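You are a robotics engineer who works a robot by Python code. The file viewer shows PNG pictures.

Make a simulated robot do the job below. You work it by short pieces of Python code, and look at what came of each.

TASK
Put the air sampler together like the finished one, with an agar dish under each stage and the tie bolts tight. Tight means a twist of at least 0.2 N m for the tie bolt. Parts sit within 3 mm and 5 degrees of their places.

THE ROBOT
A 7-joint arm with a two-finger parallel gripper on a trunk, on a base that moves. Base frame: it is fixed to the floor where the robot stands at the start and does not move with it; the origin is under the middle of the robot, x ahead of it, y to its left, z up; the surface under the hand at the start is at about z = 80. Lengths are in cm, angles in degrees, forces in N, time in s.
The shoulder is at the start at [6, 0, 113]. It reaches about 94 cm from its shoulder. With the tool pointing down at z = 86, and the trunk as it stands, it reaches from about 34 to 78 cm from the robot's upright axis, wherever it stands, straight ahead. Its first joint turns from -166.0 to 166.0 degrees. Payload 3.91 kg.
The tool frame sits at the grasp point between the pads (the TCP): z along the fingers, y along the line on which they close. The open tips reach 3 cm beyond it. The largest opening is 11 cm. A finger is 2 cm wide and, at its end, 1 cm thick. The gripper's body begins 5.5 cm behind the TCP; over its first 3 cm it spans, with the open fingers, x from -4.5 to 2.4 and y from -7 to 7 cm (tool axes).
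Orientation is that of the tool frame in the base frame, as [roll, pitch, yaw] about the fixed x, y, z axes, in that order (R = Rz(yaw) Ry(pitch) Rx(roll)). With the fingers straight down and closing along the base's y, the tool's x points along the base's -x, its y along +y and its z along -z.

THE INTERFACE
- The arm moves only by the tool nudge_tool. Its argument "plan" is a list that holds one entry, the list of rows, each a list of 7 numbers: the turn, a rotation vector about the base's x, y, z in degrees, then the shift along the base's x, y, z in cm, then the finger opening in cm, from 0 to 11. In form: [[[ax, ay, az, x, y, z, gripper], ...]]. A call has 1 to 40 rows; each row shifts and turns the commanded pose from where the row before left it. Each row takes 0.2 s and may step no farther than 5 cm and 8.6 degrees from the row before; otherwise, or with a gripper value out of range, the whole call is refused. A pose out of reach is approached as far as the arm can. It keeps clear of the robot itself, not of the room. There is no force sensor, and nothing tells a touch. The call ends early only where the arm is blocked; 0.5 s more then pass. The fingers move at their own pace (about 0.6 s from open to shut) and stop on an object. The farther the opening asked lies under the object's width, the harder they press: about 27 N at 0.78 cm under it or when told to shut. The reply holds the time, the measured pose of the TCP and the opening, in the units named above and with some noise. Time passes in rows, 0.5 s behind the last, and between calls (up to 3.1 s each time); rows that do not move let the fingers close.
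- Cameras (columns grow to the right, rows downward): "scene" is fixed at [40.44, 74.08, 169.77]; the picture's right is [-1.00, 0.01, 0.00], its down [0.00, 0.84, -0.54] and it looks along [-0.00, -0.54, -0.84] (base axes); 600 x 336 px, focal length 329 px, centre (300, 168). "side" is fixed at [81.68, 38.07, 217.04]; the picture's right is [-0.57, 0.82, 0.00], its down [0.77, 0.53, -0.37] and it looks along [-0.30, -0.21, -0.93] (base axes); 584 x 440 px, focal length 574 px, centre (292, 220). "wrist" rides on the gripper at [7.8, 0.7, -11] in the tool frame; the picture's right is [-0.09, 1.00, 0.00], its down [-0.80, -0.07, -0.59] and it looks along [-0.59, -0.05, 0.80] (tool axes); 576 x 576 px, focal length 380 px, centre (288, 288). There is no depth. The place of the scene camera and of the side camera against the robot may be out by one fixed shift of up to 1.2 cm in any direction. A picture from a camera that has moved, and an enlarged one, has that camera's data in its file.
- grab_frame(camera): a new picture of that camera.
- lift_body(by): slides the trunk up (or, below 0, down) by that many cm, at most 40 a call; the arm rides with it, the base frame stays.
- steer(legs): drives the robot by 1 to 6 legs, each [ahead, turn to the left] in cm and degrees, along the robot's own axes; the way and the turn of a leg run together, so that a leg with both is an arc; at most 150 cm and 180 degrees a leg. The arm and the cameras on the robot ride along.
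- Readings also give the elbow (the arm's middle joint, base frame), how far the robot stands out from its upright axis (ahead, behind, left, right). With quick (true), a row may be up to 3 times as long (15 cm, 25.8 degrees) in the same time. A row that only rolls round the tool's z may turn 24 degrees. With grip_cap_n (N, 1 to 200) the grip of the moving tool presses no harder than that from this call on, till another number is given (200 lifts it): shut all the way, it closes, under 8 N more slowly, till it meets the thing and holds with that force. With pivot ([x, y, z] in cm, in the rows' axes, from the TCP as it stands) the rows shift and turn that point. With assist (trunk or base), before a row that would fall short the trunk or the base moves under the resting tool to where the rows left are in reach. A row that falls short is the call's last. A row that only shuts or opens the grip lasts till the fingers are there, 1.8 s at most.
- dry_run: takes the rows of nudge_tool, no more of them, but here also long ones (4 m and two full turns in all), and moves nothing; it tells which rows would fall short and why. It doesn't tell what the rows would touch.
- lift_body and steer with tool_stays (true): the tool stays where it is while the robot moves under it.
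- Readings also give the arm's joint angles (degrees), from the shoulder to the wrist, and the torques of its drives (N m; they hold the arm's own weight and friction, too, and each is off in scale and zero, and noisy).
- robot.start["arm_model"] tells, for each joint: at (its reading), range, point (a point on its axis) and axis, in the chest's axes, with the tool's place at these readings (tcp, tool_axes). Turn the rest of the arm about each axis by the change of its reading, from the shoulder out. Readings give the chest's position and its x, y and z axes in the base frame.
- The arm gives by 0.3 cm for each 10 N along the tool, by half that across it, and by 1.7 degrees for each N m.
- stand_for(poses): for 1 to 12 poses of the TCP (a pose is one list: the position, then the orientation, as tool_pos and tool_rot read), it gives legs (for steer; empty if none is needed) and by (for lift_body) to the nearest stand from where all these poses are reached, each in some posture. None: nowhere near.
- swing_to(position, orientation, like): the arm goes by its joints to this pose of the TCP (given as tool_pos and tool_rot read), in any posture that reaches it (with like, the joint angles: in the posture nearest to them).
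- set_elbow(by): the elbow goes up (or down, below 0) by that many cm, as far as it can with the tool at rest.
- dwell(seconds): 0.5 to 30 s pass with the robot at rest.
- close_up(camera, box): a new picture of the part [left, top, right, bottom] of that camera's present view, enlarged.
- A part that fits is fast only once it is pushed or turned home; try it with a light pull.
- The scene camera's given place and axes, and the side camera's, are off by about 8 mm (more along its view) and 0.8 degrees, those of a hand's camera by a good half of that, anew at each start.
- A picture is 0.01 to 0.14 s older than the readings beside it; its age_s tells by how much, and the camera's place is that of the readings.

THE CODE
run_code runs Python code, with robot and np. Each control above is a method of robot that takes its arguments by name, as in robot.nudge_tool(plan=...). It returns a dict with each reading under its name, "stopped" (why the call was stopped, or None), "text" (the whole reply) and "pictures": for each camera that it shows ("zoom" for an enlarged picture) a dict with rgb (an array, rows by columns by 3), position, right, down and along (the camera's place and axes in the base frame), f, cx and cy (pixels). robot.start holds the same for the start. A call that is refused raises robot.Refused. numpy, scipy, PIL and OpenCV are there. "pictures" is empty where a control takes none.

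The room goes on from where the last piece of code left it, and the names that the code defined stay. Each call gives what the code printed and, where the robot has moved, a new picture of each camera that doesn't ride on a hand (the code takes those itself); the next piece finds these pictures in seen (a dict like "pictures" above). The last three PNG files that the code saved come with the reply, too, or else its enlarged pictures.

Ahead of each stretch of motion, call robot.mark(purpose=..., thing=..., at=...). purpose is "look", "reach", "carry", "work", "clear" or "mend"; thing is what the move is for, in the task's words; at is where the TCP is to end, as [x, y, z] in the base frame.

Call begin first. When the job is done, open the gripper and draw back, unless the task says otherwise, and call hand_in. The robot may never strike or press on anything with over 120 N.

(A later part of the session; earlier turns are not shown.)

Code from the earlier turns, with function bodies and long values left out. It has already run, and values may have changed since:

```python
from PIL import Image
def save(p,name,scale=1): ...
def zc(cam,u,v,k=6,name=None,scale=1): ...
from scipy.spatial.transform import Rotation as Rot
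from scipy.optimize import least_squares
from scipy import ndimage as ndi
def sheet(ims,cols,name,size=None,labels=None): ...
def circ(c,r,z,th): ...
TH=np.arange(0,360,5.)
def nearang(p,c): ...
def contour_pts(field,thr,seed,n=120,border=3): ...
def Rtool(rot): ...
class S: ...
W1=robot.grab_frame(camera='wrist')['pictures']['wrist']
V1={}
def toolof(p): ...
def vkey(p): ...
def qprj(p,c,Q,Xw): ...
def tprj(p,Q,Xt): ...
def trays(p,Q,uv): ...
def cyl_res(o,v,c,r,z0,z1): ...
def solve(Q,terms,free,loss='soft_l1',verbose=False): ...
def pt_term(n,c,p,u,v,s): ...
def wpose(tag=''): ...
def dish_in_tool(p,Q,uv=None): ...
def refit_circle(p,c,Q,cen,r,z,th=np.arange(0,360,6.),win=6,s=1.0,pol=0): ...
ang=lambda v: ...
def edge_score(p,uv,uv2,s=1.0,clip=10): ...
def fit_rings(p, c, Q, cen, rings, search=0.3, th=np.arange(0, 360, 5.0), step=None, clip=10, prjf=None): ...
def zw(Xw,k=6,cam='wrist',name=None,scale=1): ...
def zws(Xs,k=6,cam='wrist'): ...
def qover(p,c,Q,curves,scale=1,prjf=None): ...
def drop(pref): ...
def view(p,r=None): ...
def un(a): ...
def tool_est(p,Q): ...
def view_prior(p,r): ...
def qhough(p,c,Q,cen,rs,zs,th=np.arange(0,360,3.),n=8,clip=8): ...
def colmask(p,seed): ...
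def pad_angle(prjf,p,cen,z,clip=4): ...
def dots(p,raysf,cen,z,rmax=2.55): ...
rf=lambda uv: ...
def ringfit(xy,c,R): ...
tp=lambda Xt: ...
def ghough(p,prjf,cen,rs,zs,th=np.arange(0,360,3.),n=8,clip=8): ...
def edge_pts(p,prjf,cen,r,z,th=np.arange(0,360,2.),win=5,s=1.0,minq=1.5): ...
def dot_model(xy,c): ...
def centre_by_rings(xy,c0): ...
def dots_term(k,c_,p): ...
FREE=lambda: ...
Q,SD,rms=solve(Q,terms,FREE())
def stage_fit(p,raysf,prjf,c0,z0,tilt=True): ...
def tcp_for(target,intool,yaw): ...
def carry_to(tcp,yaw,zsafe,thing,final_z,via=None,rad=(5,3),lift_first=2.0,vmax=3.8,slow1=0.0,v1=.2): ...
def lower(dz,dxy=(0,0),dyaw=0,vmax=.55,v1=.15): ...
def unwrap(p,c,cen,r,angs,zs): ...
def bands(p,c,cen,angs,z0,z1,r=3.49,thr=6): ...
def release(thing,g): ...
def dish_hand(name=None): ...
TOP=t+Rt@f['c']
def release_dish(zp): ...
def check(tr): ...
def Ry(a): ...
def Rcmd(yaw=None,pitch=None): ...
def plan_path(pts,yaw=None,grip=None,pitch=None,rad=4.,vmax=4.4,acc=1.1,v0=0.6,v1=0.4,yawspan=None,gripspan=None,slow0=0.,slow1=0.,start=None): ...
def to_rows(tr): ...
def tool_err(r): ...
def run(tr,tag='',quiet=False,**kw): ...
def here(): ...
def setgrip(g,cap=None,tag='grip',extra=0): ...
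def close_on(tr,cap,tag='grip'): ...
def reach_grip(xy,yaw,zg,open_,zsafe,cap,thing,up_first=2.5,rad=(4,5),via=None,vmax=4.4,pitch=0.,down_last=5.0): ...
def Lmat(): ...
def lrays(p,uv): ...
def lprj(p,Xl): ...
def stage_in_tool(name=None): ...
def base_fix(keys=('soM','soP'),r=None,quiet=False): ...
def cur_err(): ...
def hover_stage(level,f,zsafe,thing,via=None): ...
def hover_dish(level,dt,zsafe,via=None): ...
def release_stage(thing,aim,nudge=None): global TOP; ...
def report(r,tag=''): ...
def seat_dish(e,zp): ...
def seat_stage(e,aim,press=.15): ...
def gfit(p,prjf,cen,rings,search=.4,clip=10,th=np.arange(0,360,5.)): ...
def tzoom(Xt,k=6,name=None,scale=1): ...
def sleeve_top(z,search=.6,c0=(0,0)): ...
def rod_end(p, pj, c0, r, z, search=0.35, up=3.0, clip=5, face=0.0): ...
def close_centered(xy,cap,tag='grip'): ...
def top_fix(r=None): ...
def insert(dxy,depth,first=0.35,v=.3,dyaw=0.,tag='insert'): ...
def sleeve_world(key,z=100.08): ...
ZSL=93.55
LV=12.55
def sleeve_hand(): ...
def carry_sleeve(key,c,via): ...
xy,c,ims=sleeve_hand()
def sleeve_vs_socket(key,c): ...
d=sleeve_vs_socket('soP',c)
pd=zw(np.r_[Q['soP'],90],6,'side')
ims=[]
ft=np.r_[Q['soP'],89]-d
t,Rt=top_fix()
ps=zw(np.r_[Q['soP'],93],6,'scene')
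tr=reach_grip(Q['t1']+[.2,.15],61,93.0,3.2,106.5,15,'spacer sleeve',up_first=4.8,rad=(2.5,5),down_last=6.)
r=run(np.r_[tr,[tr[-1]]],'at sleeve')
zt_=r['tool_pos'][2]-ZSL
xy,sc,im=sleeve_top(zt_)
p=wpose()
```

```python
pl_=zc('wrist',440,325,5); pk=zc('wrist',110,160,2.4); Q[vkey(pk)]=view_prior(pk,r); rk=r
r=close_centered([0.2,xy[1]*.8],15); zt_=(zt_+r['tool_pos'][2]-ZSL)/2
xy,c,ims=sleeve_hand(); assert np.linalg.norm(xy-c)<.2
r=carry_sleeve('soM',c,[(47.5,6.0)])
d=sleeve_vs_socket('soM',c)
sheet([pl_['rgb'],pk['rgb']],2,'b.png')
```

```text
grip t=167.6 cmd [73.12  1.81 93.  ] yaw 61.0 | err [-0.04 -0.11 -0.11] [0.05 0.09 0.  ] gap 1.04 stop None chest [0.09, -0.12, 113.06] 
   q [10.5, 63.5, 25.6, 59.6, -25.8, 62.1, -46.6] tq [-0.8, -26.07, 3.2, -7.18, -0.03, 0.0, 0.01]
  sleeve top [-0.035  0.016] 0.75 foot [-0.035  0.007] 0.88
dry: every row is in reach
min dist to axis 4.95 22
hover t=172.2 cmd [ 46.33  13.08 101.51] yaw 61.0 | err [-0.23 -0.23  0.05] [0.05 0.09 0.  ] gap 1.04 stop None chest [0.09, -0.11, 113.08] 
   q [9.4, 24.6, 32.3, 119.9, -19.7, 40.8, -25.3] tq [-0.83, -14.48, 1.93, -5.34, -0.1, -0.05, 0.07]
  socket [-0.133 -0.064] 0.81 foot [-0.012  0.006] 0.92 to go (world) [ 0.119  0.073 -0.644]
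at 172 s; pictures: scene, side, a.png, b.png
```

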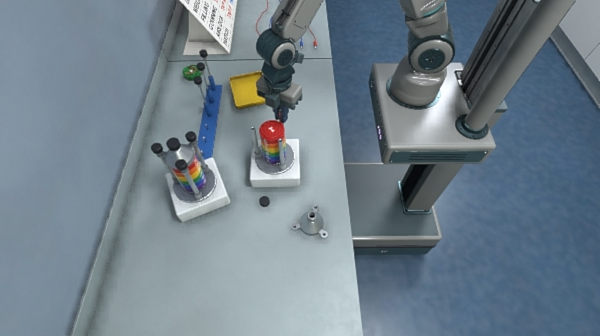

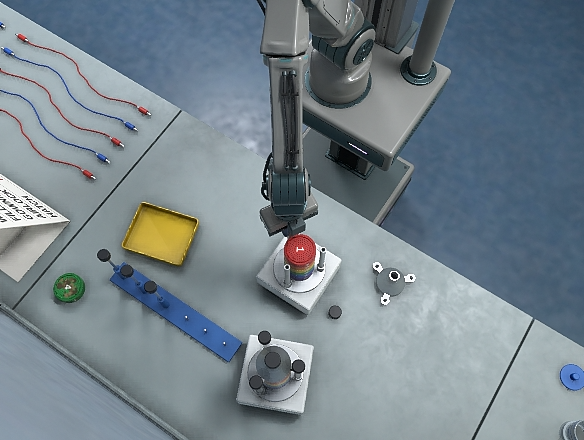

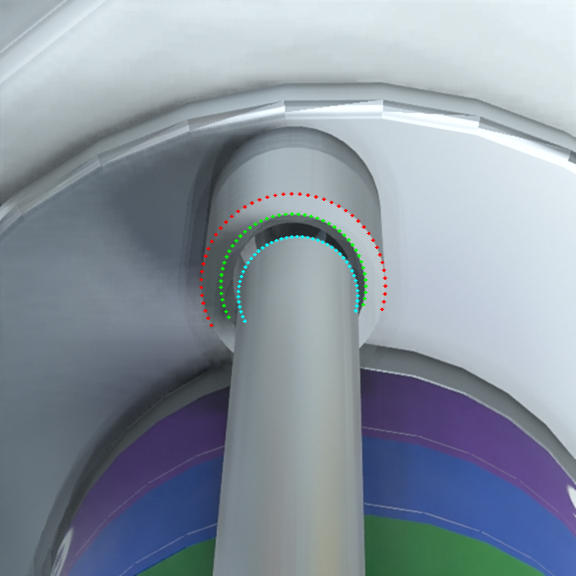

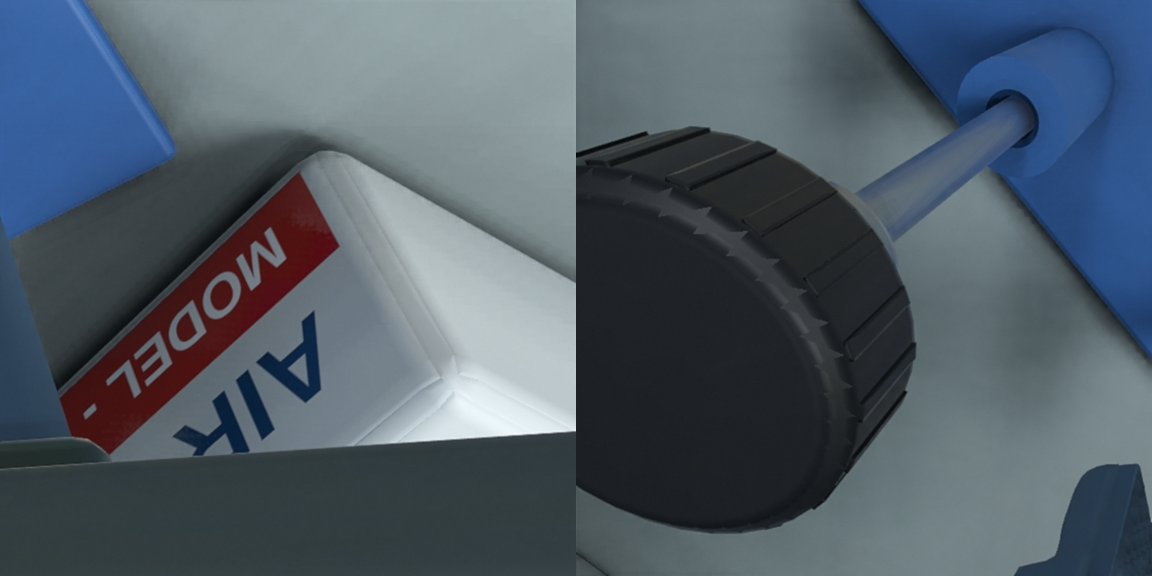

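```python
r=insert(np.array([0.075,0.05]),2.43)
xy,sc,im3=sleeve_top(zt_,search=.3); Rt=Rtool(r['tool_rot']); w=np.array(r['tool_pos'])+Rt@np.r_[xy,zt_]; print('top in tool',xy,sc,'top world',w,Q['soM'])
pz=zw(np.r_[Q['soM'],89.2],6,name='a.png')
```

```text
insert t=174.3 cmd [46.41 13.13 99.08] yaw 61.0 | err [-0.07 -0.05  0.37] [0. 0. 0.] gap 1.05 stop None chest [-0.12, -0.1, 113.11] 
   q [7.6, 27.1, 30.5, 120.2, -21.9, 38.2, -23.4] tq [-0.28, -10.98, 1.65, -4.32, -0.13, -0.62, -0.01]
top in tool [-0.033  0.01 ] 0.7487910962132853 top world [ 46.348  13.114 100.095] [46.294 13.043]
at 174 s; pictures: scene, side, a.png
```

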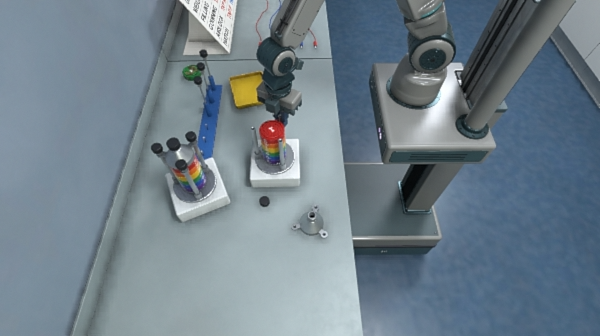

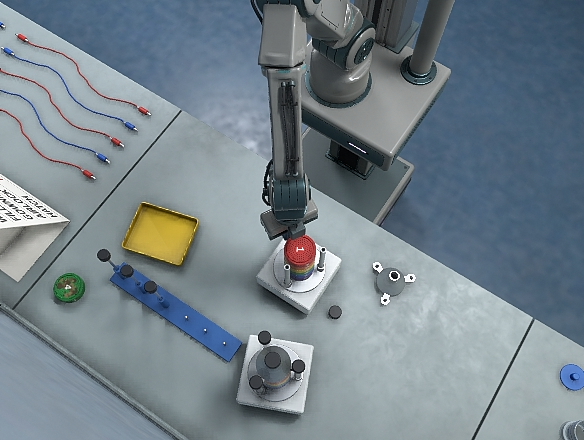

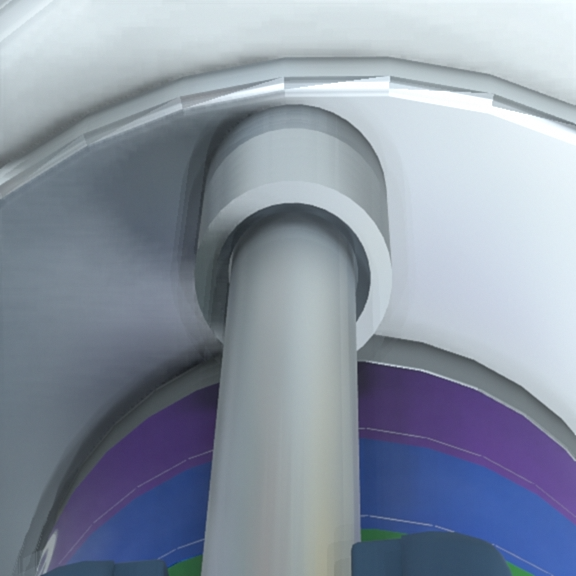

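```python
r=release('spacer sleeve',2.6)
cc=(Q['lug1']+Q['lug2']+Q['lug3'])/3; print(cc,Q['ctop'],[round(ang(Q[k]-cc),1) for k in('lug1','lug2','lug3')],[np.linalg.norm(Q[k]-cc).round(2) for k in('lug1','lug2','lug3')],Q['z_lug'],Q['z_ctop'])
pc=zw(np.r_[cc,83],6,'scene'); pj=lambda Xw:qprj(pc,'scene',Q,Xw); a=nearang(pc,cc)
print('neck top',ghough(pc,pj,cc,np.arange(.7,1.5,.02),np.arange(85.6,87,.04),n=5))
print('neck foot',ghough(pc,pj,cc,np.arange(1.1,1.35,.02),np.arange(83.5,85.6,.04),th=a+np.arange(-80,80,4.),n=4,clip=15))
p_=V1['lug']; pj2=lambda Xw:qprj(p_,'wrist',Q,Xw)
print('lug',ghough(p_,pj2,Q['lug1'],np.arange(.25,1.15,.01),np.arange(81.1,81.6,.03),n=5))
print('cone rim',ghough(p_,pj2,cc,np.arange(3.4,3.56,.02),np.arange(79.8,82,.03),th=np.arange(190,250,2.),n=4))
print('neck foot w',ghough(p_,pj2,cc,np.arange(1.1,1.35,.02),np.arange(83.5,85.6,.04),th=np.arange(200,290,3.),n=4,clip=15))
pcap=zw(np.r_[Q['cap'],81],6,'scene')
sheet([qover(pc,'scene',Q,[circ(cc,1.2,86.4,TH),circ(cc,1.2,84.5,TH),circ(cc,3.5,81.5,TH)],2)],1,'a.png')
```

```text
release t=175.1 cmd [46.41 13.13 99.08] yaw 61.0 | err [ 0.09 -0.09  0.14] [0. 0. 0.] gap 2.59 stop None chest [-0.03, -0.05, 113.11] 
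   q [7.3, 27.5, 30.2, 120.3, -22.2, 37.7, -23.0] tq [-0.41, -15.74, 2.38, -5.05, 0.03, -0.08, -0.02]
[37.812 37.014] [37.831 37.008] [np.float64(-106.0), np.float64(13.9), np.float64(134.1)] [np.float64(5.0), np.float64(5.01), np.float64(5.01)] 81.40406163574983 86.39054982552938
neck top [(0.94, 86.36, 1.0), (1.18, 86.24, 0.98), (1.1, 85.88, 0.94), (0.98, 86.76, 0.92), (0.7, 85.64, 0.74)]
neck foot [(1.2, 84.3, 0.88), (1.3, 84.58, 0.85), (1.24, 84.14, 0.79), (1.12, 83.86, 0.78)]
lug [(0.5, 81.43, 0.9), (0.35, 81.28, 0.82), (0.25, 81.1, 0.73), (1.0, 81.43, 0.68), (0.25, 81.58, 0.43)]
cone rim [(3.4, 81.42, 0.76), (3.42, 81.33, 0.75), (3.56, 81.63, 0.72), (3.46, 79.98, 0.48)]
neck foot w [(1.14, 84.3, 0.6), (1.18, 83.7, 0.05), (1.12, 83.5, 0.05), (1.3, 83.82, 0.04)]
at 175 s; pictures: scene, side, a.png
```

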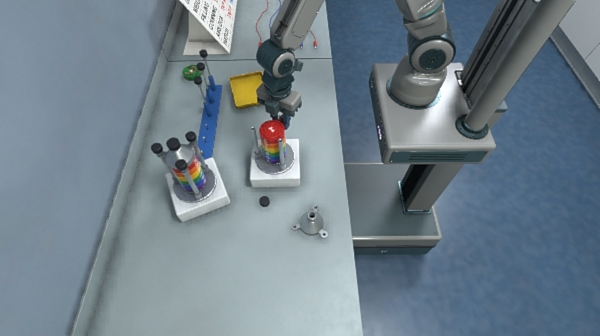

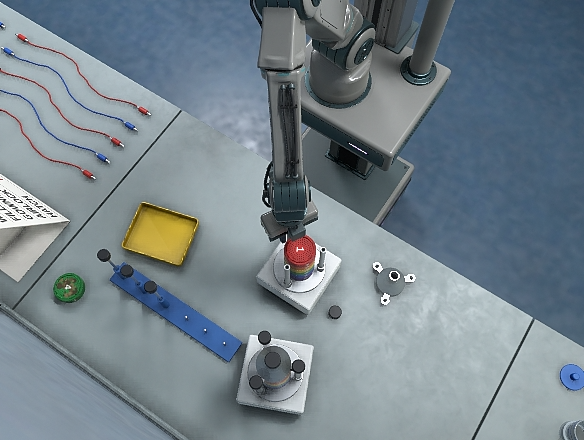

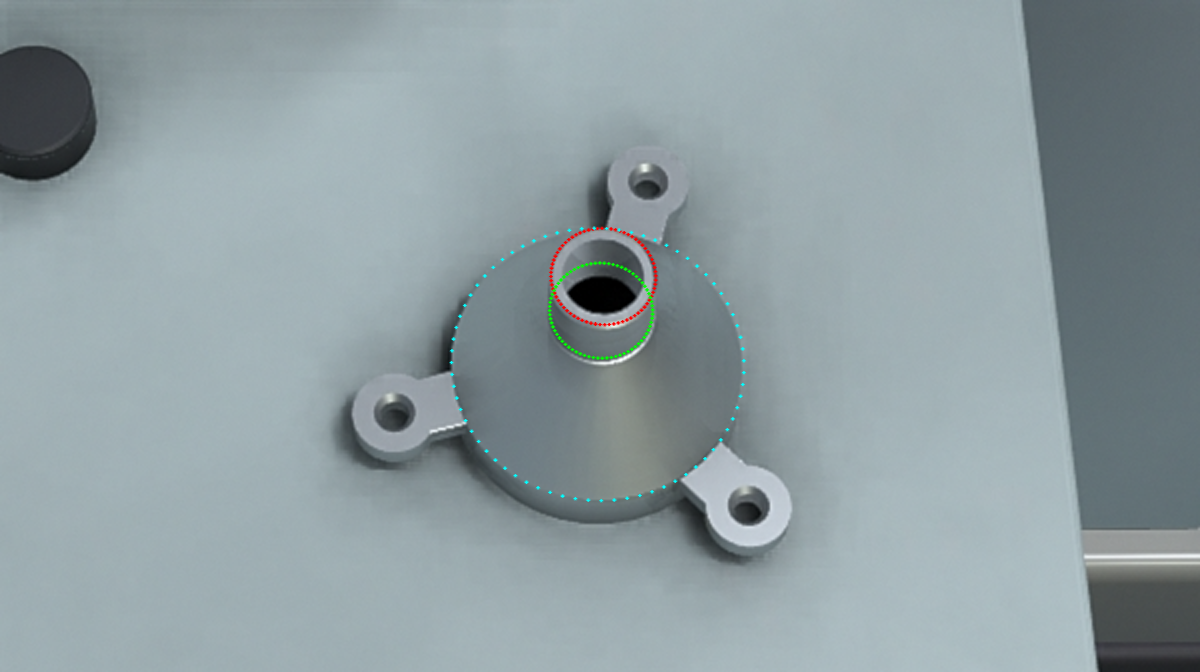

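```python
tr=reach_grip(cc+[.1,.05],13.0,87.5,4.6,106.5,25,'inlet cone',up_first=4.8,rad=(2.5,6),down_last=6.); print(tr.round(1)); assert check(tr)
r=close_on(tr,25)
p=wpose(); save(p,'a.png',2)
```

```text
[[ 46.4  13.1  99.1  61.    2.6   0. ]
 [ 46.4  13.1 100.3  61.    2.6   0. ]
 [ 46.4  13.1 102.4  61.    2.6   0. ]
 [ 46.3  13.4 105.3  60.    2.6   0. ]
 [ 45.1  16.7 106.5  56.3   2.8   0. ]
 [ 43.7  20.7 106.5  50.9   3.    0. ]
 [ 42.3  24.8 106.5  44.5   3.3   0. ]
 [ 40.8  28.9 106.5  37.6   3.6   0. ]
 [ 39.4  32.9 106.3  30.7   3.9   0. ]
 [ 38.3  36.  103.7  24.2   4.1   0. ]
 [ 37.9  37.   99.5  18.6   4.4   0. ]
 [ 37.9  37.1  95.4  14.4   4.5   0. ]
 [ 37.9  37.1  92.1  13.    4.6   0. ]
 [ 37.9  37.1  89.7  13.    4.6   0. ]
 [ 37.9  37.1  88.2  13.    4.6   0. ]
 [ 37.9  37.1  87.5  13.    4.6   0. ]]
dry: every row is in reach
grip t=179.1 cmd [37.91 37.06 87.5 ] yaw 13.0 | err [-0.03  0.09 -0.2 ] [-0.24  0.15 -0.2 ] gap 2.45 stop None chest [0.07, 0.06, 112.89] 
   q [-35.9, 46.2, 17.1, 107.8, -25.2, 30.0, 57.4] tq [-0.11, -20.7, 2.5, -4.3, 0.09, -0.14, -0.02]
 cam-implied tool [37.89 37.05 87.42] err [-0.02 -0.02 -0.08] [-0.23  0.14 -0.3 ]
at 179 s; pictures: scene, side, a.png
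```

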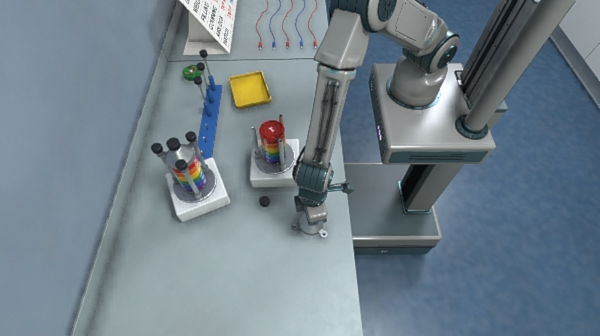

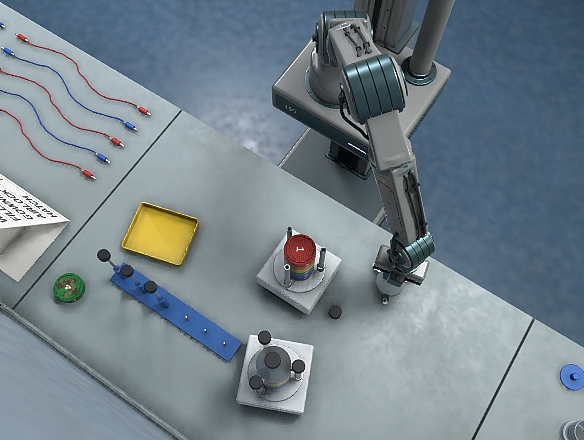

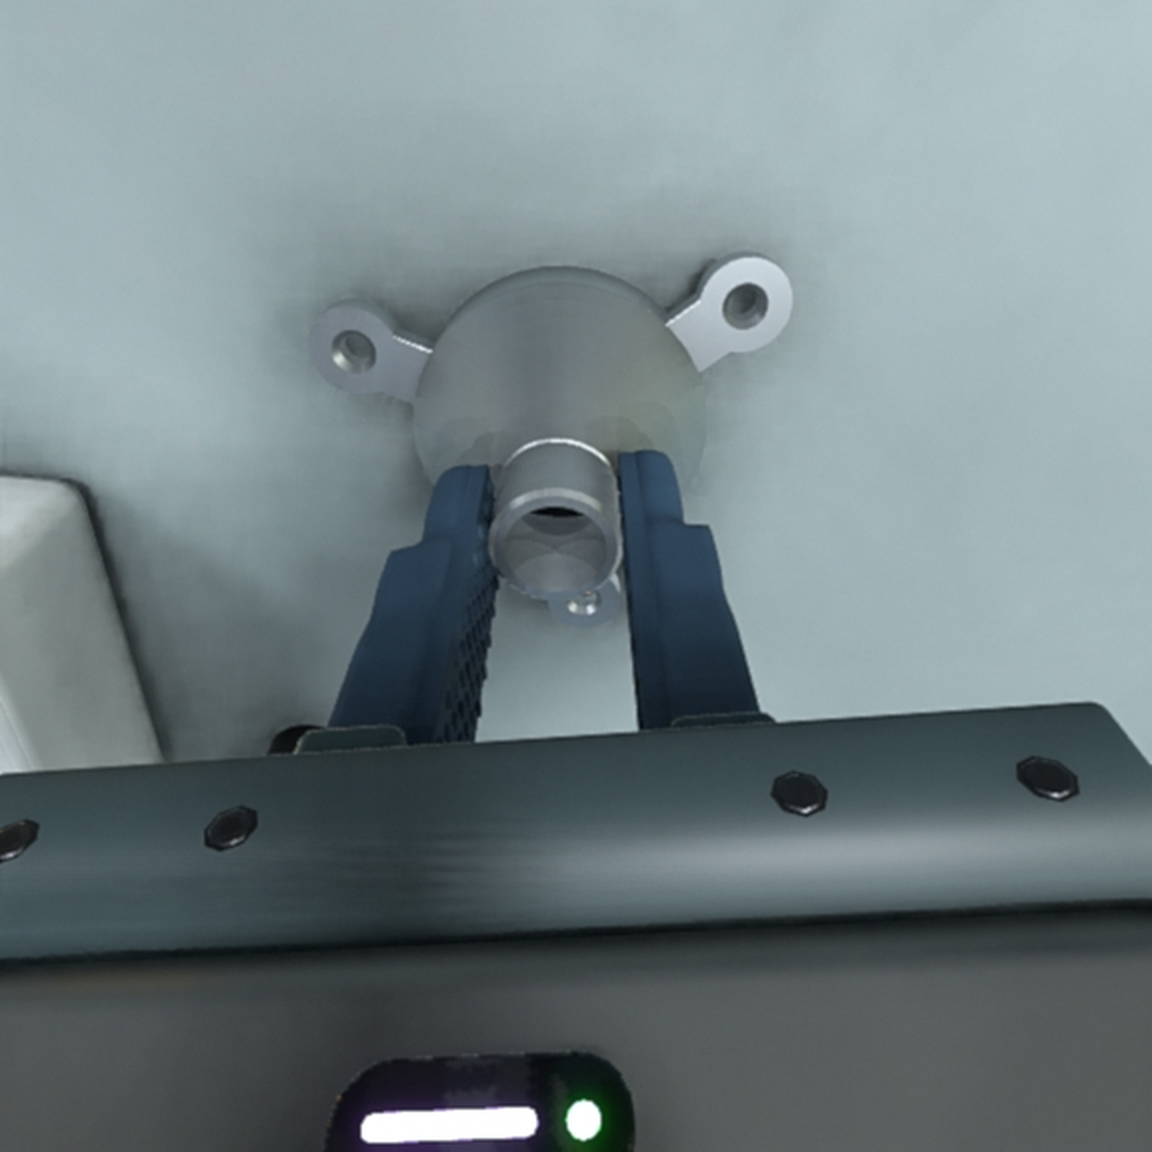

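```python
def cone_hand(x0=np.array([0,0,5.93,0.]),search=.3):
    x=np.array(x0,float); pics=[tzoom([*(x[:2]+5*un(x[3]+a)),x[2]]) for a in(-60,60)]
    for it in range(3):
        uvs=[]; scs=[]
        for a,p in zip((-60,60),pics):
            pj=lambda Xt:tprj(p,Q,Xt); c,sc=gfit(p,pj,x[:2]+5*un(x[3]+a),[(.5,x[2]),(1.0,x[2],a+np.arange(-130,131,5.))],search=search if it==0 else .05,clip=6); uvs.append(pj(np.r_[c,x[2]])); scs.append(round(sc,2))
        x=least_squares(lambda x:np.concatenate([tprj(p,Q,np.r_[x[:2]+5*un(x[3]+a),x[2]])-uv for a,p,uv in zip((-60,60),pics,uvs)]),x).x
    ims=[qover(p,None,None,[circ(x[:2]+5*un(x[3]+a),.5,x[2],TH),circ(x[:2]+5*un(x[3]+a),1.,x[2],TH)],prjf=lambda Xt:tprj(p,Q,Xt)) for a,p in zip((-60,60),pics)]
    print('  cone in tool',x,scs); return x,ims
xc,ims=cone_hand()
pn=tzoom([0,0,1]); zn=xc[2]-4.97; cn,sc=gfit(pn,lambda Xt:tprj(pn,Q,Xt),xc[:2],[(.95,zn)],search=.2); print('neck',cn,sc)
sheet(ims+[qover(pn,None,None,[circ(cn,.95,zn,TH)],prjf=lambda Xt:tprj(pn,Q,Xt))],3,'a.png',400)
```

```text
cone in tool [ 0.078  0.014  6.034 -1.165] [np.float64(0.68), np.float64(1.0)]
neck [ 0.071 -0.008] 0.7723767931812024
at 179 s; pictures: a.png
```

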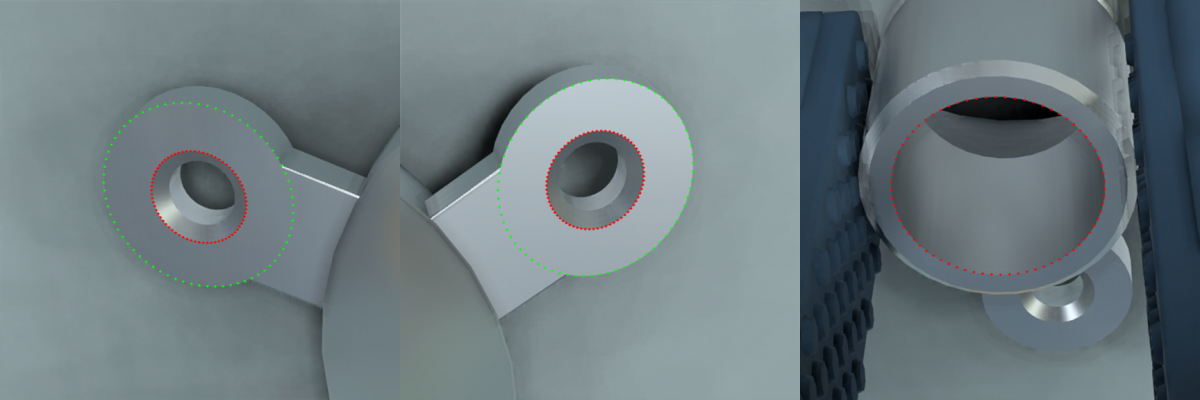

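```python
def base_fix2(keys=('soM','soP'),r=None):
    r=r or S.last; pics=zws([np.r_[Q[k],Q['z_so']] for k in keys]); k0=vkey(pics[0])
    q=dict(Q); m=view_prior(pics[0],r); q[k0]=m.copy(); ths=[nearang(pics[0],Q[k])+np.arange(-115,116,5.) for k in keys]
    for it in range(3):
        tt=[('prior',lambda q:(q[k0]-m)/np.array([.06,.06,.06,.08,.08,.08]))]; scs=[]
        for k,p,th in zip(keys,pics,ths):
            z=Q['z_so']; xy,sc=fit_rings(p,'wrist',q,Q[k],[(.748,z,th),(.95,z,th)],search=.2 if it==0 else .05,clip=6); uv=qprj(p,'wrist',q,np.r_[xy,z]); scs.append(round(float(sc),2))
            tt.append((k,lambda q,p=p,k=k,uv=uv:(qprj(p,'wrist',q,np.r_[q[k],q['z_so']])-uv)/0.7))
        q,sd,rm=solve(q,tt,[k0])
    ims=[qover(p,'wrist',q,[circ(Q[k],.748,z,th),circ(Q[k],.95,z,th)]) for k,p,th in zip(keys,pics,ths)]
    Q[k0]=q[k0]; t,Rt=tool_est(pics[0],q)
    print('  fix: tool',t.round(3),'err',(t-S.pos).round(3),'rot',Rot.from_matrix(Rt@Rcmd().T).as_rotvec(degrees=True).round(2),'scores',scs,'rms',[round(v,1) for v in rm.values()])
    return t,Rt,ims
def cone_world(t,Rt,xc):
    w=t+Rt@xc[:3]; L=Rt@np.r_[un(xc[3]+180),0]; return w,ang(L)
yaw=Q['psi']+xc[3]; aim=np.r_[0.7*Q['cb']+0.3*TOP[:2],100.83]; goal=tcp_for(aim,xc[:3],yaw); print(yaw,goal)
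tr=carry_to(goal+[0.06,0.06,0.9],yaw,111,'inlet cone',goal[2],slow1=.4,v1=.2,rad=(6,2.5)); assert check(tr)
r=run(tr,'hover')
t,Rt,ims=base_fix2(); xc,ims2=cone_hand(xc,.1); w,a=cone_world(t,Rt,xc); e=aim-w; print('cone',w,a,'to go',e,Q['psi']-a)
sheet(ims+ims2,2,'a.png',450); p=wpose(); sheet([p['rgb'],zw(np.r_[Q['cb'],100],6,'scene')['rgb']],2,'b.png')
```

```text
-0.12946084485219012 [ 48.773  17.405 106.864]
dry: every row is in reach
hover t=183.4 cmd [ 48.83  17.46 107.76] yaw -0.1 | err [-0.06 -0.09 -0.05] [-0.1   0.1   0.33] gap 2.45 stop None chest [0.03, 0.03, 112.92] 
   q [-6.3, 21.0, 19.2, 108.9, -8.6, 51.7, 29.6] tq [-0.56, -16.11, 1.24, -7.1, -0.02, -0.09, 0.02]
  fix: tool [ 48.742  17.365 107.816] err [-0.091 -0.099  0.052] rot [-0.08  0.15  0.19] scores [0.98, 0.97] rms [0.5, 0.5, 0.5]
  cone in tool [ 0.075  0.01   6.033 -1.165] [np.float64(0.94), np.float64(0.88)]
cone [ 48.652  17.366 101.783] 1.2278275792099194 to go [ 0.043  0.052 -0.953] -0.19278405107357832
 cam-implied tool [ 48.82  17.31 107.85] err [-0.02 -0.16  0.08] [-0.08  0.17  0.14]
at 183 s; pictures: scene, side, a.png, b.png
```

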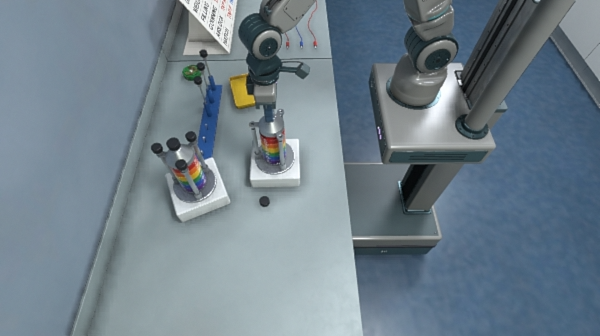

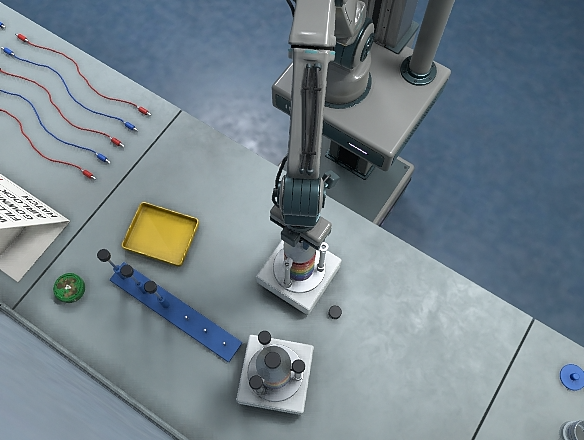

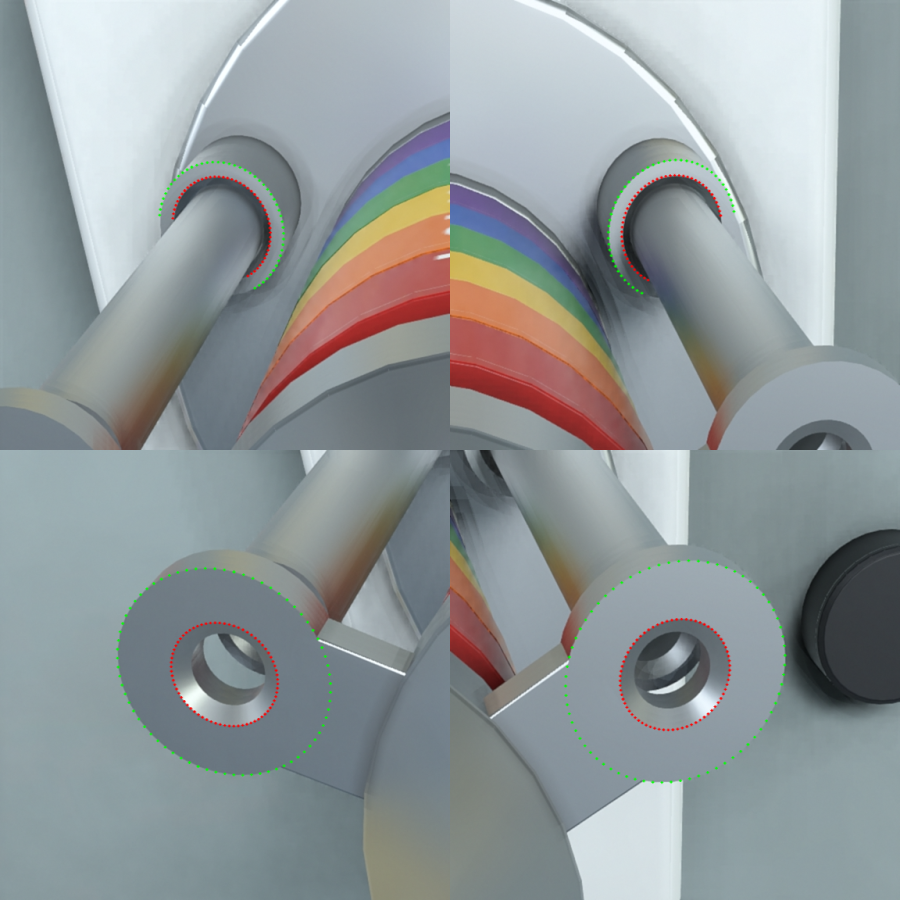

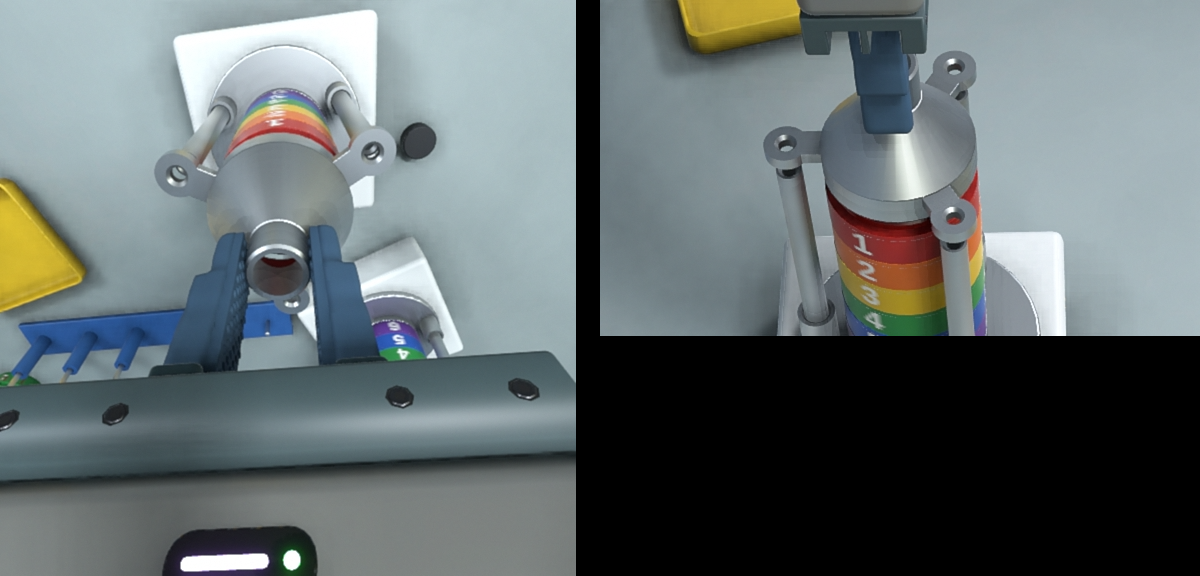

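```python
r=lower(0.95+.12,[0.03,0.045],dyaw=-0.1,vmax=.35,v1=.12)
t,Rt,ims=base_fix2(); xc,ims2=cone_hand(xc,.1); w,a=cone_world(t,Rt,xc); e=np.r_[Q['cb'],100.83]-w; print('cone',w,a,'to axis',e,Q['psi']-a)
sheet(ims2+[zw(np.r_[Q['cb'],100],6,'scene')['rgb']],3,'a.png',450)
```

```text
t=184.6 cmd [ 48.86  17.51 106.69] yaw -0.2 | err [-0.12 -0.12  0.08] [-0.1   0.2  -0.17] gap 2.45 stop None chest [0.01, 0.03, 112.92] 
   q [-6.8, 22.0, 18.8, 109.3, -9.0, 50.3, 30.6] tq [-0.33, -15.75, 1.6, -6.78, 0.09, 0.02, 0.02]
  fix: tool [ 48.818  17.45  106.817] err [-0.045 -0.06   0.123] rot [-0.08  0.17 -0.23] scores [0.98, 0.97] rms [0.5, 0.2, 0.3]
  cone in tool [ 0.077  0.009  6.029 -1.186] [np.float64(0.95), np.float64(0.88)]
cone [ 48.723  17.451 100.788] 0.7234924582550333 to axis [-0.008 -0.034  0.042] 0.31155106988130776
at 185 s; pictures: scene, side, a.png
```

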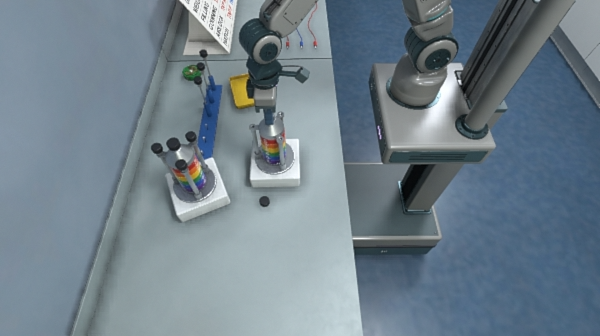

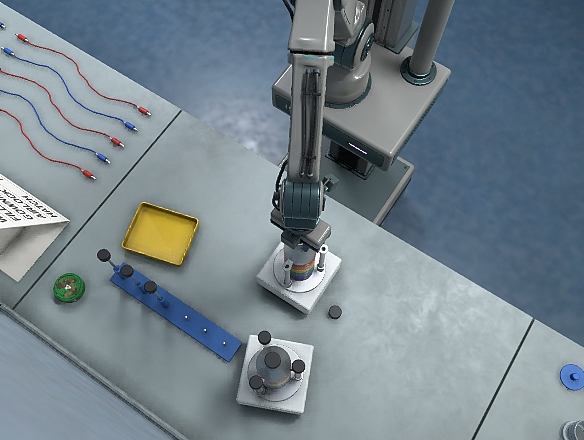

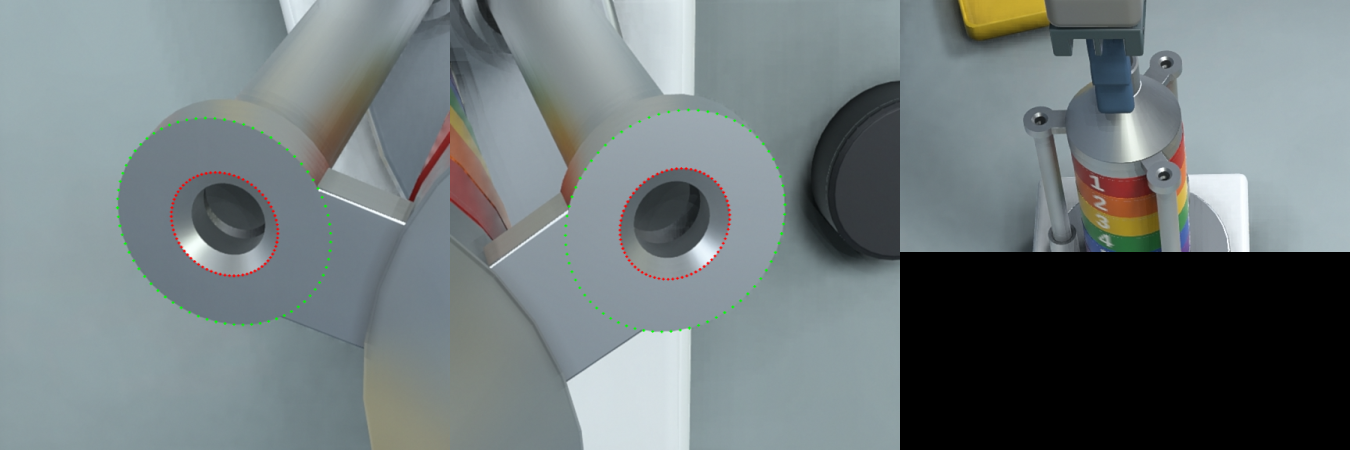

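```python
r=release('inlet cone',4.0)
t,Rt,ims=base_fix2(); xc,ims2=cone_hand(xc,.25); w,a=cone_world(t,Rt,xc); print('cone',w,a); CONE=(w,a)
LUG={k:w[:2]+5*un(a+b) for k,b in(('X',0),('P',120),('M',240))}; print({k:(LUG[k]-Q['so'+k]).round(3) for k in LUG})
def onx(p,uv,x):
    o,v=trays(p,Q,np.array(uv)/2); return o+v*((x-o[0])/v[:,0])[:,None]
for x in(1.0,0.85):
    a_=onx(V1['FR'],[(397,287),(502,272),(570,262),(670,280),(715,315),(790,440),(850,550),(910,683),(990,703),(1105,708),(1152,760)],x)
    print(x,np.c_[a_[:,1]-3.8,3-a_[:,2]].round(2).tolist())
# farther up the finger, from the full picture at the same opening
a_=onx(W1,[(797,441),(835,510),(868,514),(900,575),(980,700)],1.05); print(np.c_[a_[:,1]-3.8,3-a_[:,2]].round(2).tolist())
pj=lambda Xw:qprj(pk,'wrist',Q,Xw)
def tri(cen,z): return None
cb3,sc=gfit(pk,pj,Q['b3'],[(1.27,Q['z_b'])],search=.3,clip=3); print(cb3,sc)
a=nearang(pk,cb3); print(ghough(pk,pj,cb3,np.arange(1.3,1.5,.02),np.arange(95.3,96.6,.04),th=a+np.arange(-70,70,3.),n=3,clip=15))
sheet([qover(pk,'wrist',Q,[circ(cb3,1.27,Q['z_b'],TH),circ(cb3,1.4,Q['z_b']-.12,TH),circ(cb3,1.4,Q['z_b']-1.5,TH),circ(cb3,.3,86.8,TH[::3]),circ(cb3,.85,86.8,TH[::3]),circ(cb3,.75,Q['z_b']-2.87,TH)],2)],1,'a.png')
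```

```text
release t=185.1 cmd [ 48.86  17.51 106.69] yaw -0.2 | err [-0.14 -0.1   0.13] [-0.1   0.2  -0.17] gap 4.01 stop None chest [0.02, 0.02, 112.92] 
   q [-6.9, 21.9, 18.8, 109.5, -9.0, 50.2, 30.7] tq [-0.37, -16.16, 1.36, -6.54, 0.05, 0.01, -0.04]
  fix: tool [ 48.748  17.457 106.761] err [-0.115 -0.053  0.067] rot [-0.08  0.22 -0.22] scores [0.98, 0.96] rms [0.2, 0.1, 0.1]
  cone in tool [-0.01  -0.006  6.013 -1.179] [np.float64(0.94), np.float64(0.89)]
cone [ 48.735  17.442 100.747] 0.7325415859442436
{'X': array([ 0.02 , -0.002]), 'P': array([0.042, 0.039]), 'M': array([-0.004,  0.037])}
1.0 [[0.09, 0.05], [0.43, 0.01], [0.66, -0.02], [0.94, 0.17], [1.02, 0.44], [1.04, 1.29], [1.04, 1.97], [1.0, 2.72], [1.18, 2.86], [1.47, 2.93], [1.51, 3.21]]
0.85 [[0.15, -0.25], [0.5, -0.29], [0.73, -0.32], [1.02, -0.13], [1.1, 0.15], [1.12, 1.02], [1.12, 1.72], [1.08, 2.48], [1.27, 2.62], [1.56, 2.7], [1.6, 2.98]]
[[0.93, 0.29], [0.95, 2.87], [1.42, 3.07], [1.36, 4.75], [1.42, 7.27]]
[73.209 -4.652] 0.4980865299774985
[(1.42, 96.26, 0.42), (1.42, 95.34, 0.04)]
at 185 s; pictures: scene, side, a.png
```

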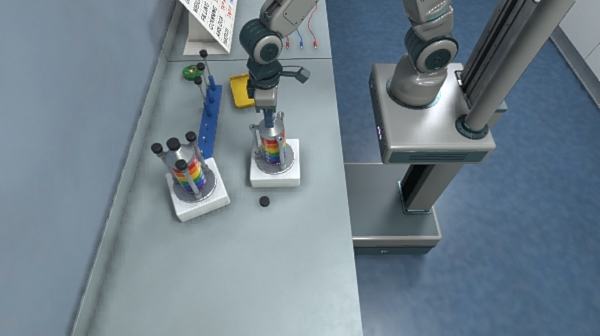

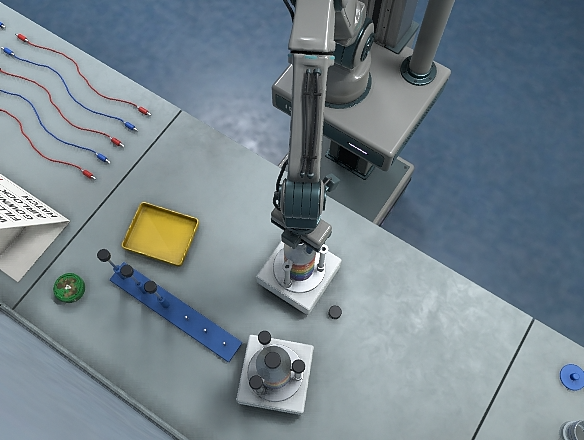

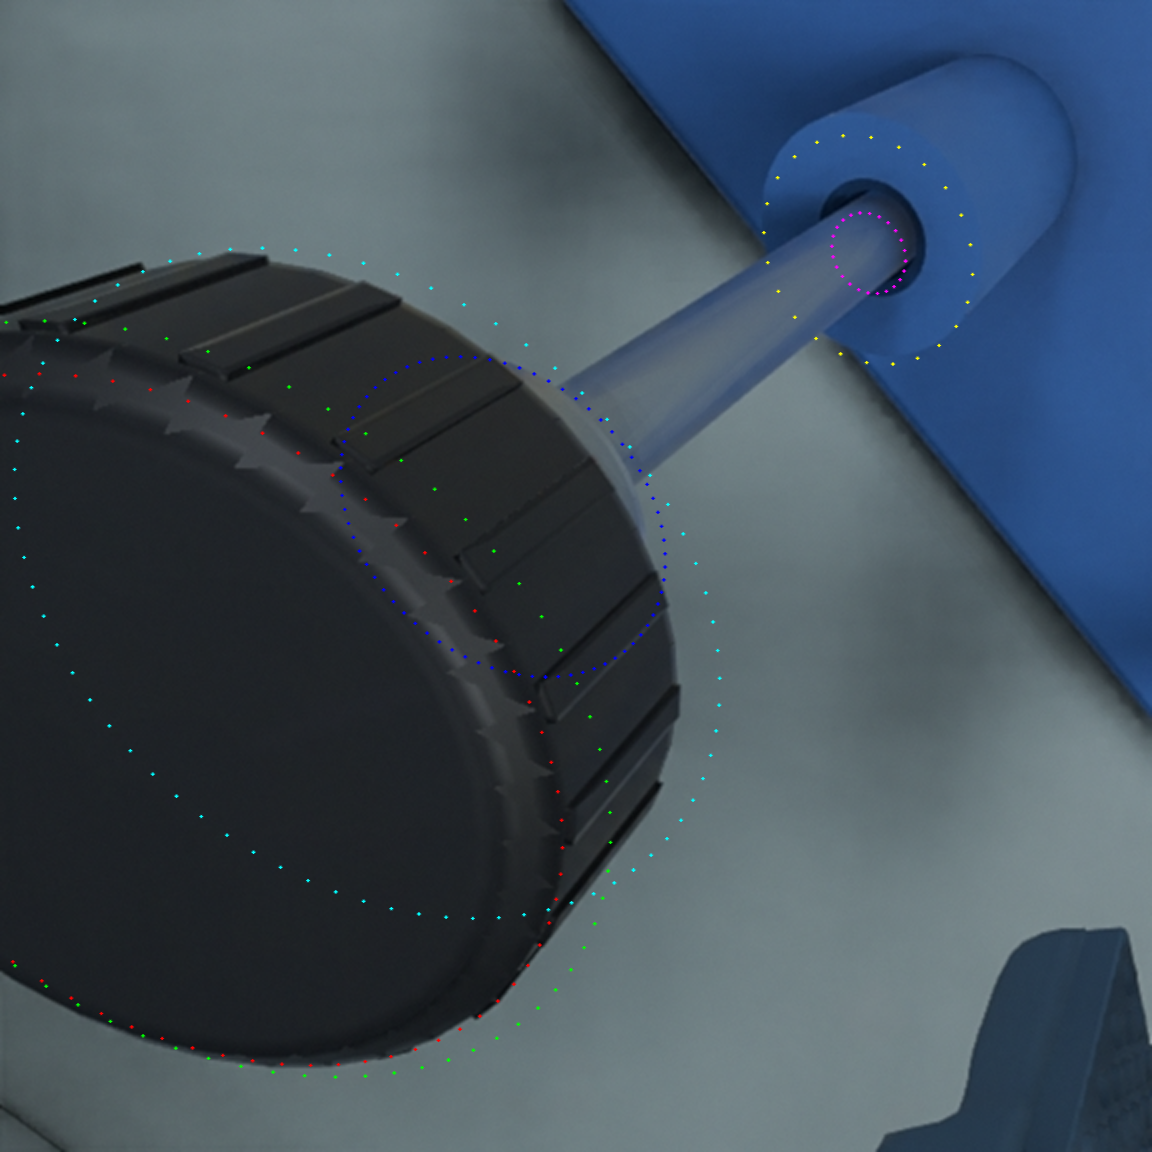

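```python
ZB=97.45
tr=reach_grip(Q['b3']+[.12,.08],90,ZB+1.95,4.6,112.0,20,'tie bolt',up_first=4.0,rad=(2.5,5),down_last=4.); print(tr.round(1)); assert check(tr)
r=run(np.r_[tr,[tr[-1]]],'at bolt')
zk=r['tool_pos'][2]-ZB
pz=tzoom([0,0,zk+.5],4); pr=tzoom([0,0,zk+10],6); p=wpose(); sheet([p['rgb'],pz['rgb'],pr['rgb']],2,'a.png')
```

```text
[[ 48.9  17.5 106.7  -0.2   4.    0. ]
 [ 48.9  17.5 107.9  -0.2   4.    0. ]
 [ 48.9  17.5 109.9  -0.2   4.    0. ]
 [ 50.2  16.3 111.8   2.4   4.    0. ]
 [ 52.9  13.8 112.    8.7   4.1   0. ]
 [ 55.5  11.5 112.   16.4   4.1   0. ]
 [ 57.8   9.4 112.   24.1   4.2   0. ]
 [ 59.9   7.5 112.   31.7   4.2   0. ]
 [ 61.9   5.7 112.   39.4   4.3   0. ]
 [ 63.9   3.9 112.   47.    4.3   0. ]
 [ 65.9   2.1 112.   54.7   4.4   0. ]
 [ 67.9   0.2 112.   62.3   4.4   0. ]
 [ 70.1  -1.8 111.9  70.    4.5   0. ]
 [ 72.1  -3.6 110.4  77.6   4.5   0. ]
 [ 73.1  -4.5 106.9  84.9   4.6   0. ]
 [ 73.2  -4.6 103.8  89.5   4.6   0. ]
 [ 73.2  -4.6 101.5  90.    4.6   0. ]
 [ 73.2  -4.6 100.1  90.    4.6   0. ]
 [ 73.2  -4.6  99.4  90.    4.6   0. ]]
dry: every row is in reach
at bolt t=189.1 cmd [73.21 -4.59 99.4 ] yaw 90.0 | err [-0.03 -0.26  0.07] [ 0.1 -0.2 -0.3] gap 4.67 stop None chest [0.01, 0.01, 112.97] 
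   q [17.0, 59.4, 28.6, 57.5, -26.2, 68.7, -81.1] tq [-1.0, -26.33, 3.16, -7.26, -0.07, 0.05, -0.01]
 cam-implied tool [73.18 -4.77 99.61] err [-0.03 -0.18  0.21] [ 0.09 -0.06 -0.41]
at 189 s; pictures: scene, side, a.png
```

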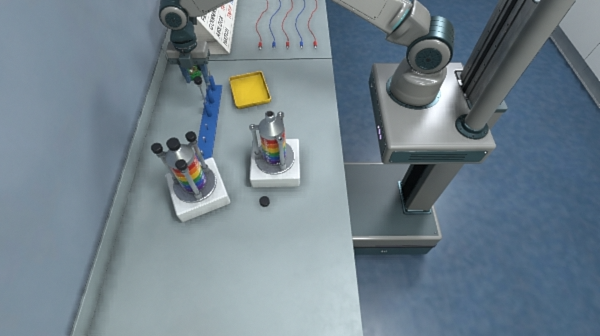

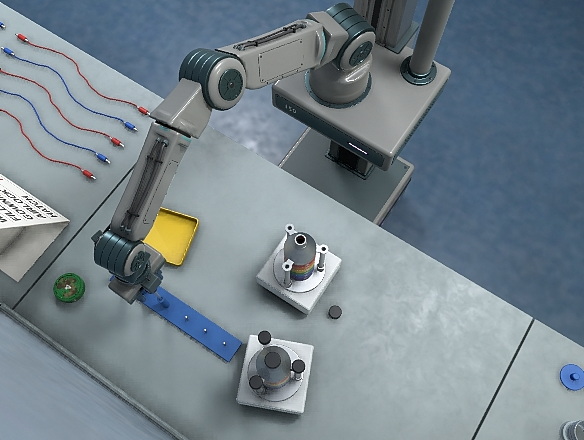

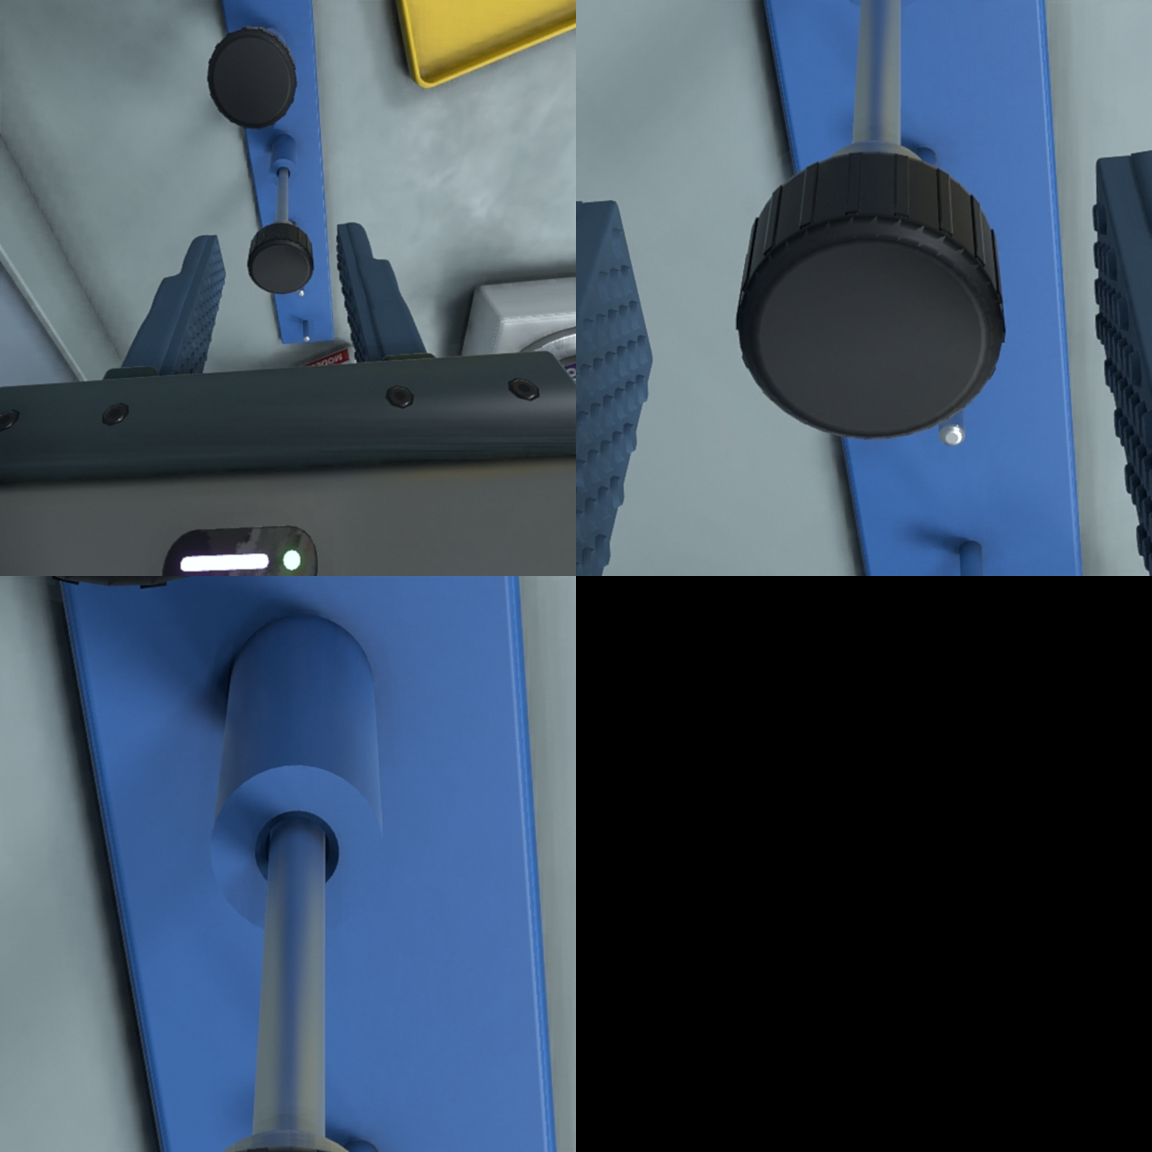

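```python
def darkfield(p):
    a=p['rgb'].astype(np.float32); return ndi.gaussian_filter(200-a.max(2),.7)
def knob_pts(p,seed,thr=110,n=160): return contour_pts(darkfield(p),thr,seed,n=n)
p2=tzoom([6.4,0,zk],4)
u3=knob_pts(pz,tprj(pz,Q,[0,0,zk+.5])); u2=knob_pts(p2,tprj(p2,Q,[6.4,0,zk+.5]))
def rk(x): return np.r_[cyl_res(*trays(pz,Q,u3),x[0:2],x[5],x[4],x[4]+x[6]),cyl_res(*trays(p2,Q,u2),x[2:4],x[5],x[4],x[4]+x[6]),(np.linalg.norm(x[2:4]-x[:2])-6.5)*3]
s=least_squares(rk,[0,0,6.5,0,zk+.1,1.3,1.4],loss='soft_l1',f_scale=.01); print(s.x,np.abs(s.fun).mean(),'zk',zk)
x=s.x; sheet([qover(pz,None,None,[circ(x[:2],x[5],x[4],TH),circ(x[:2],x[5],x[4]+x[6],TH)],prjf=lambda Xt:tprj(pz,Q,Xt)),qover(p2,None,None,[circ(x[2:4],x[5],x[4],TH),circ(x[2:4],x[5],x[4]+x[6],TH)],prjf=lambda Xt:tprj(p2,Q,Xt))],2,'a.png')
ch,sc=gfit(pr,lambda Xt:tprj(pr,Q,Xt),x[:2],[(.85,zk+10.65),(.42,zk+10.65)],search=.3,clip=4); print('holder',ch,sc,ghough(pr,lambda Xt:tprj(pr,Q,Xt),ch,np.arange(.3,1,.01),np.array([zk+10.65]),n=3,clip=4))
```

```text
[  7.825   1.103   7.855   1.106 -10.648   0.002   1.623] 0.06184139003796241 zk 2.019999999999996
holder [8.107 1.385] 0.0 [(0.3, 12.67, 0.0), (0.31, 12.67, 0.0), (0.32, 12.67, 0.0)]
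at 189 s; pictures: a.png
```

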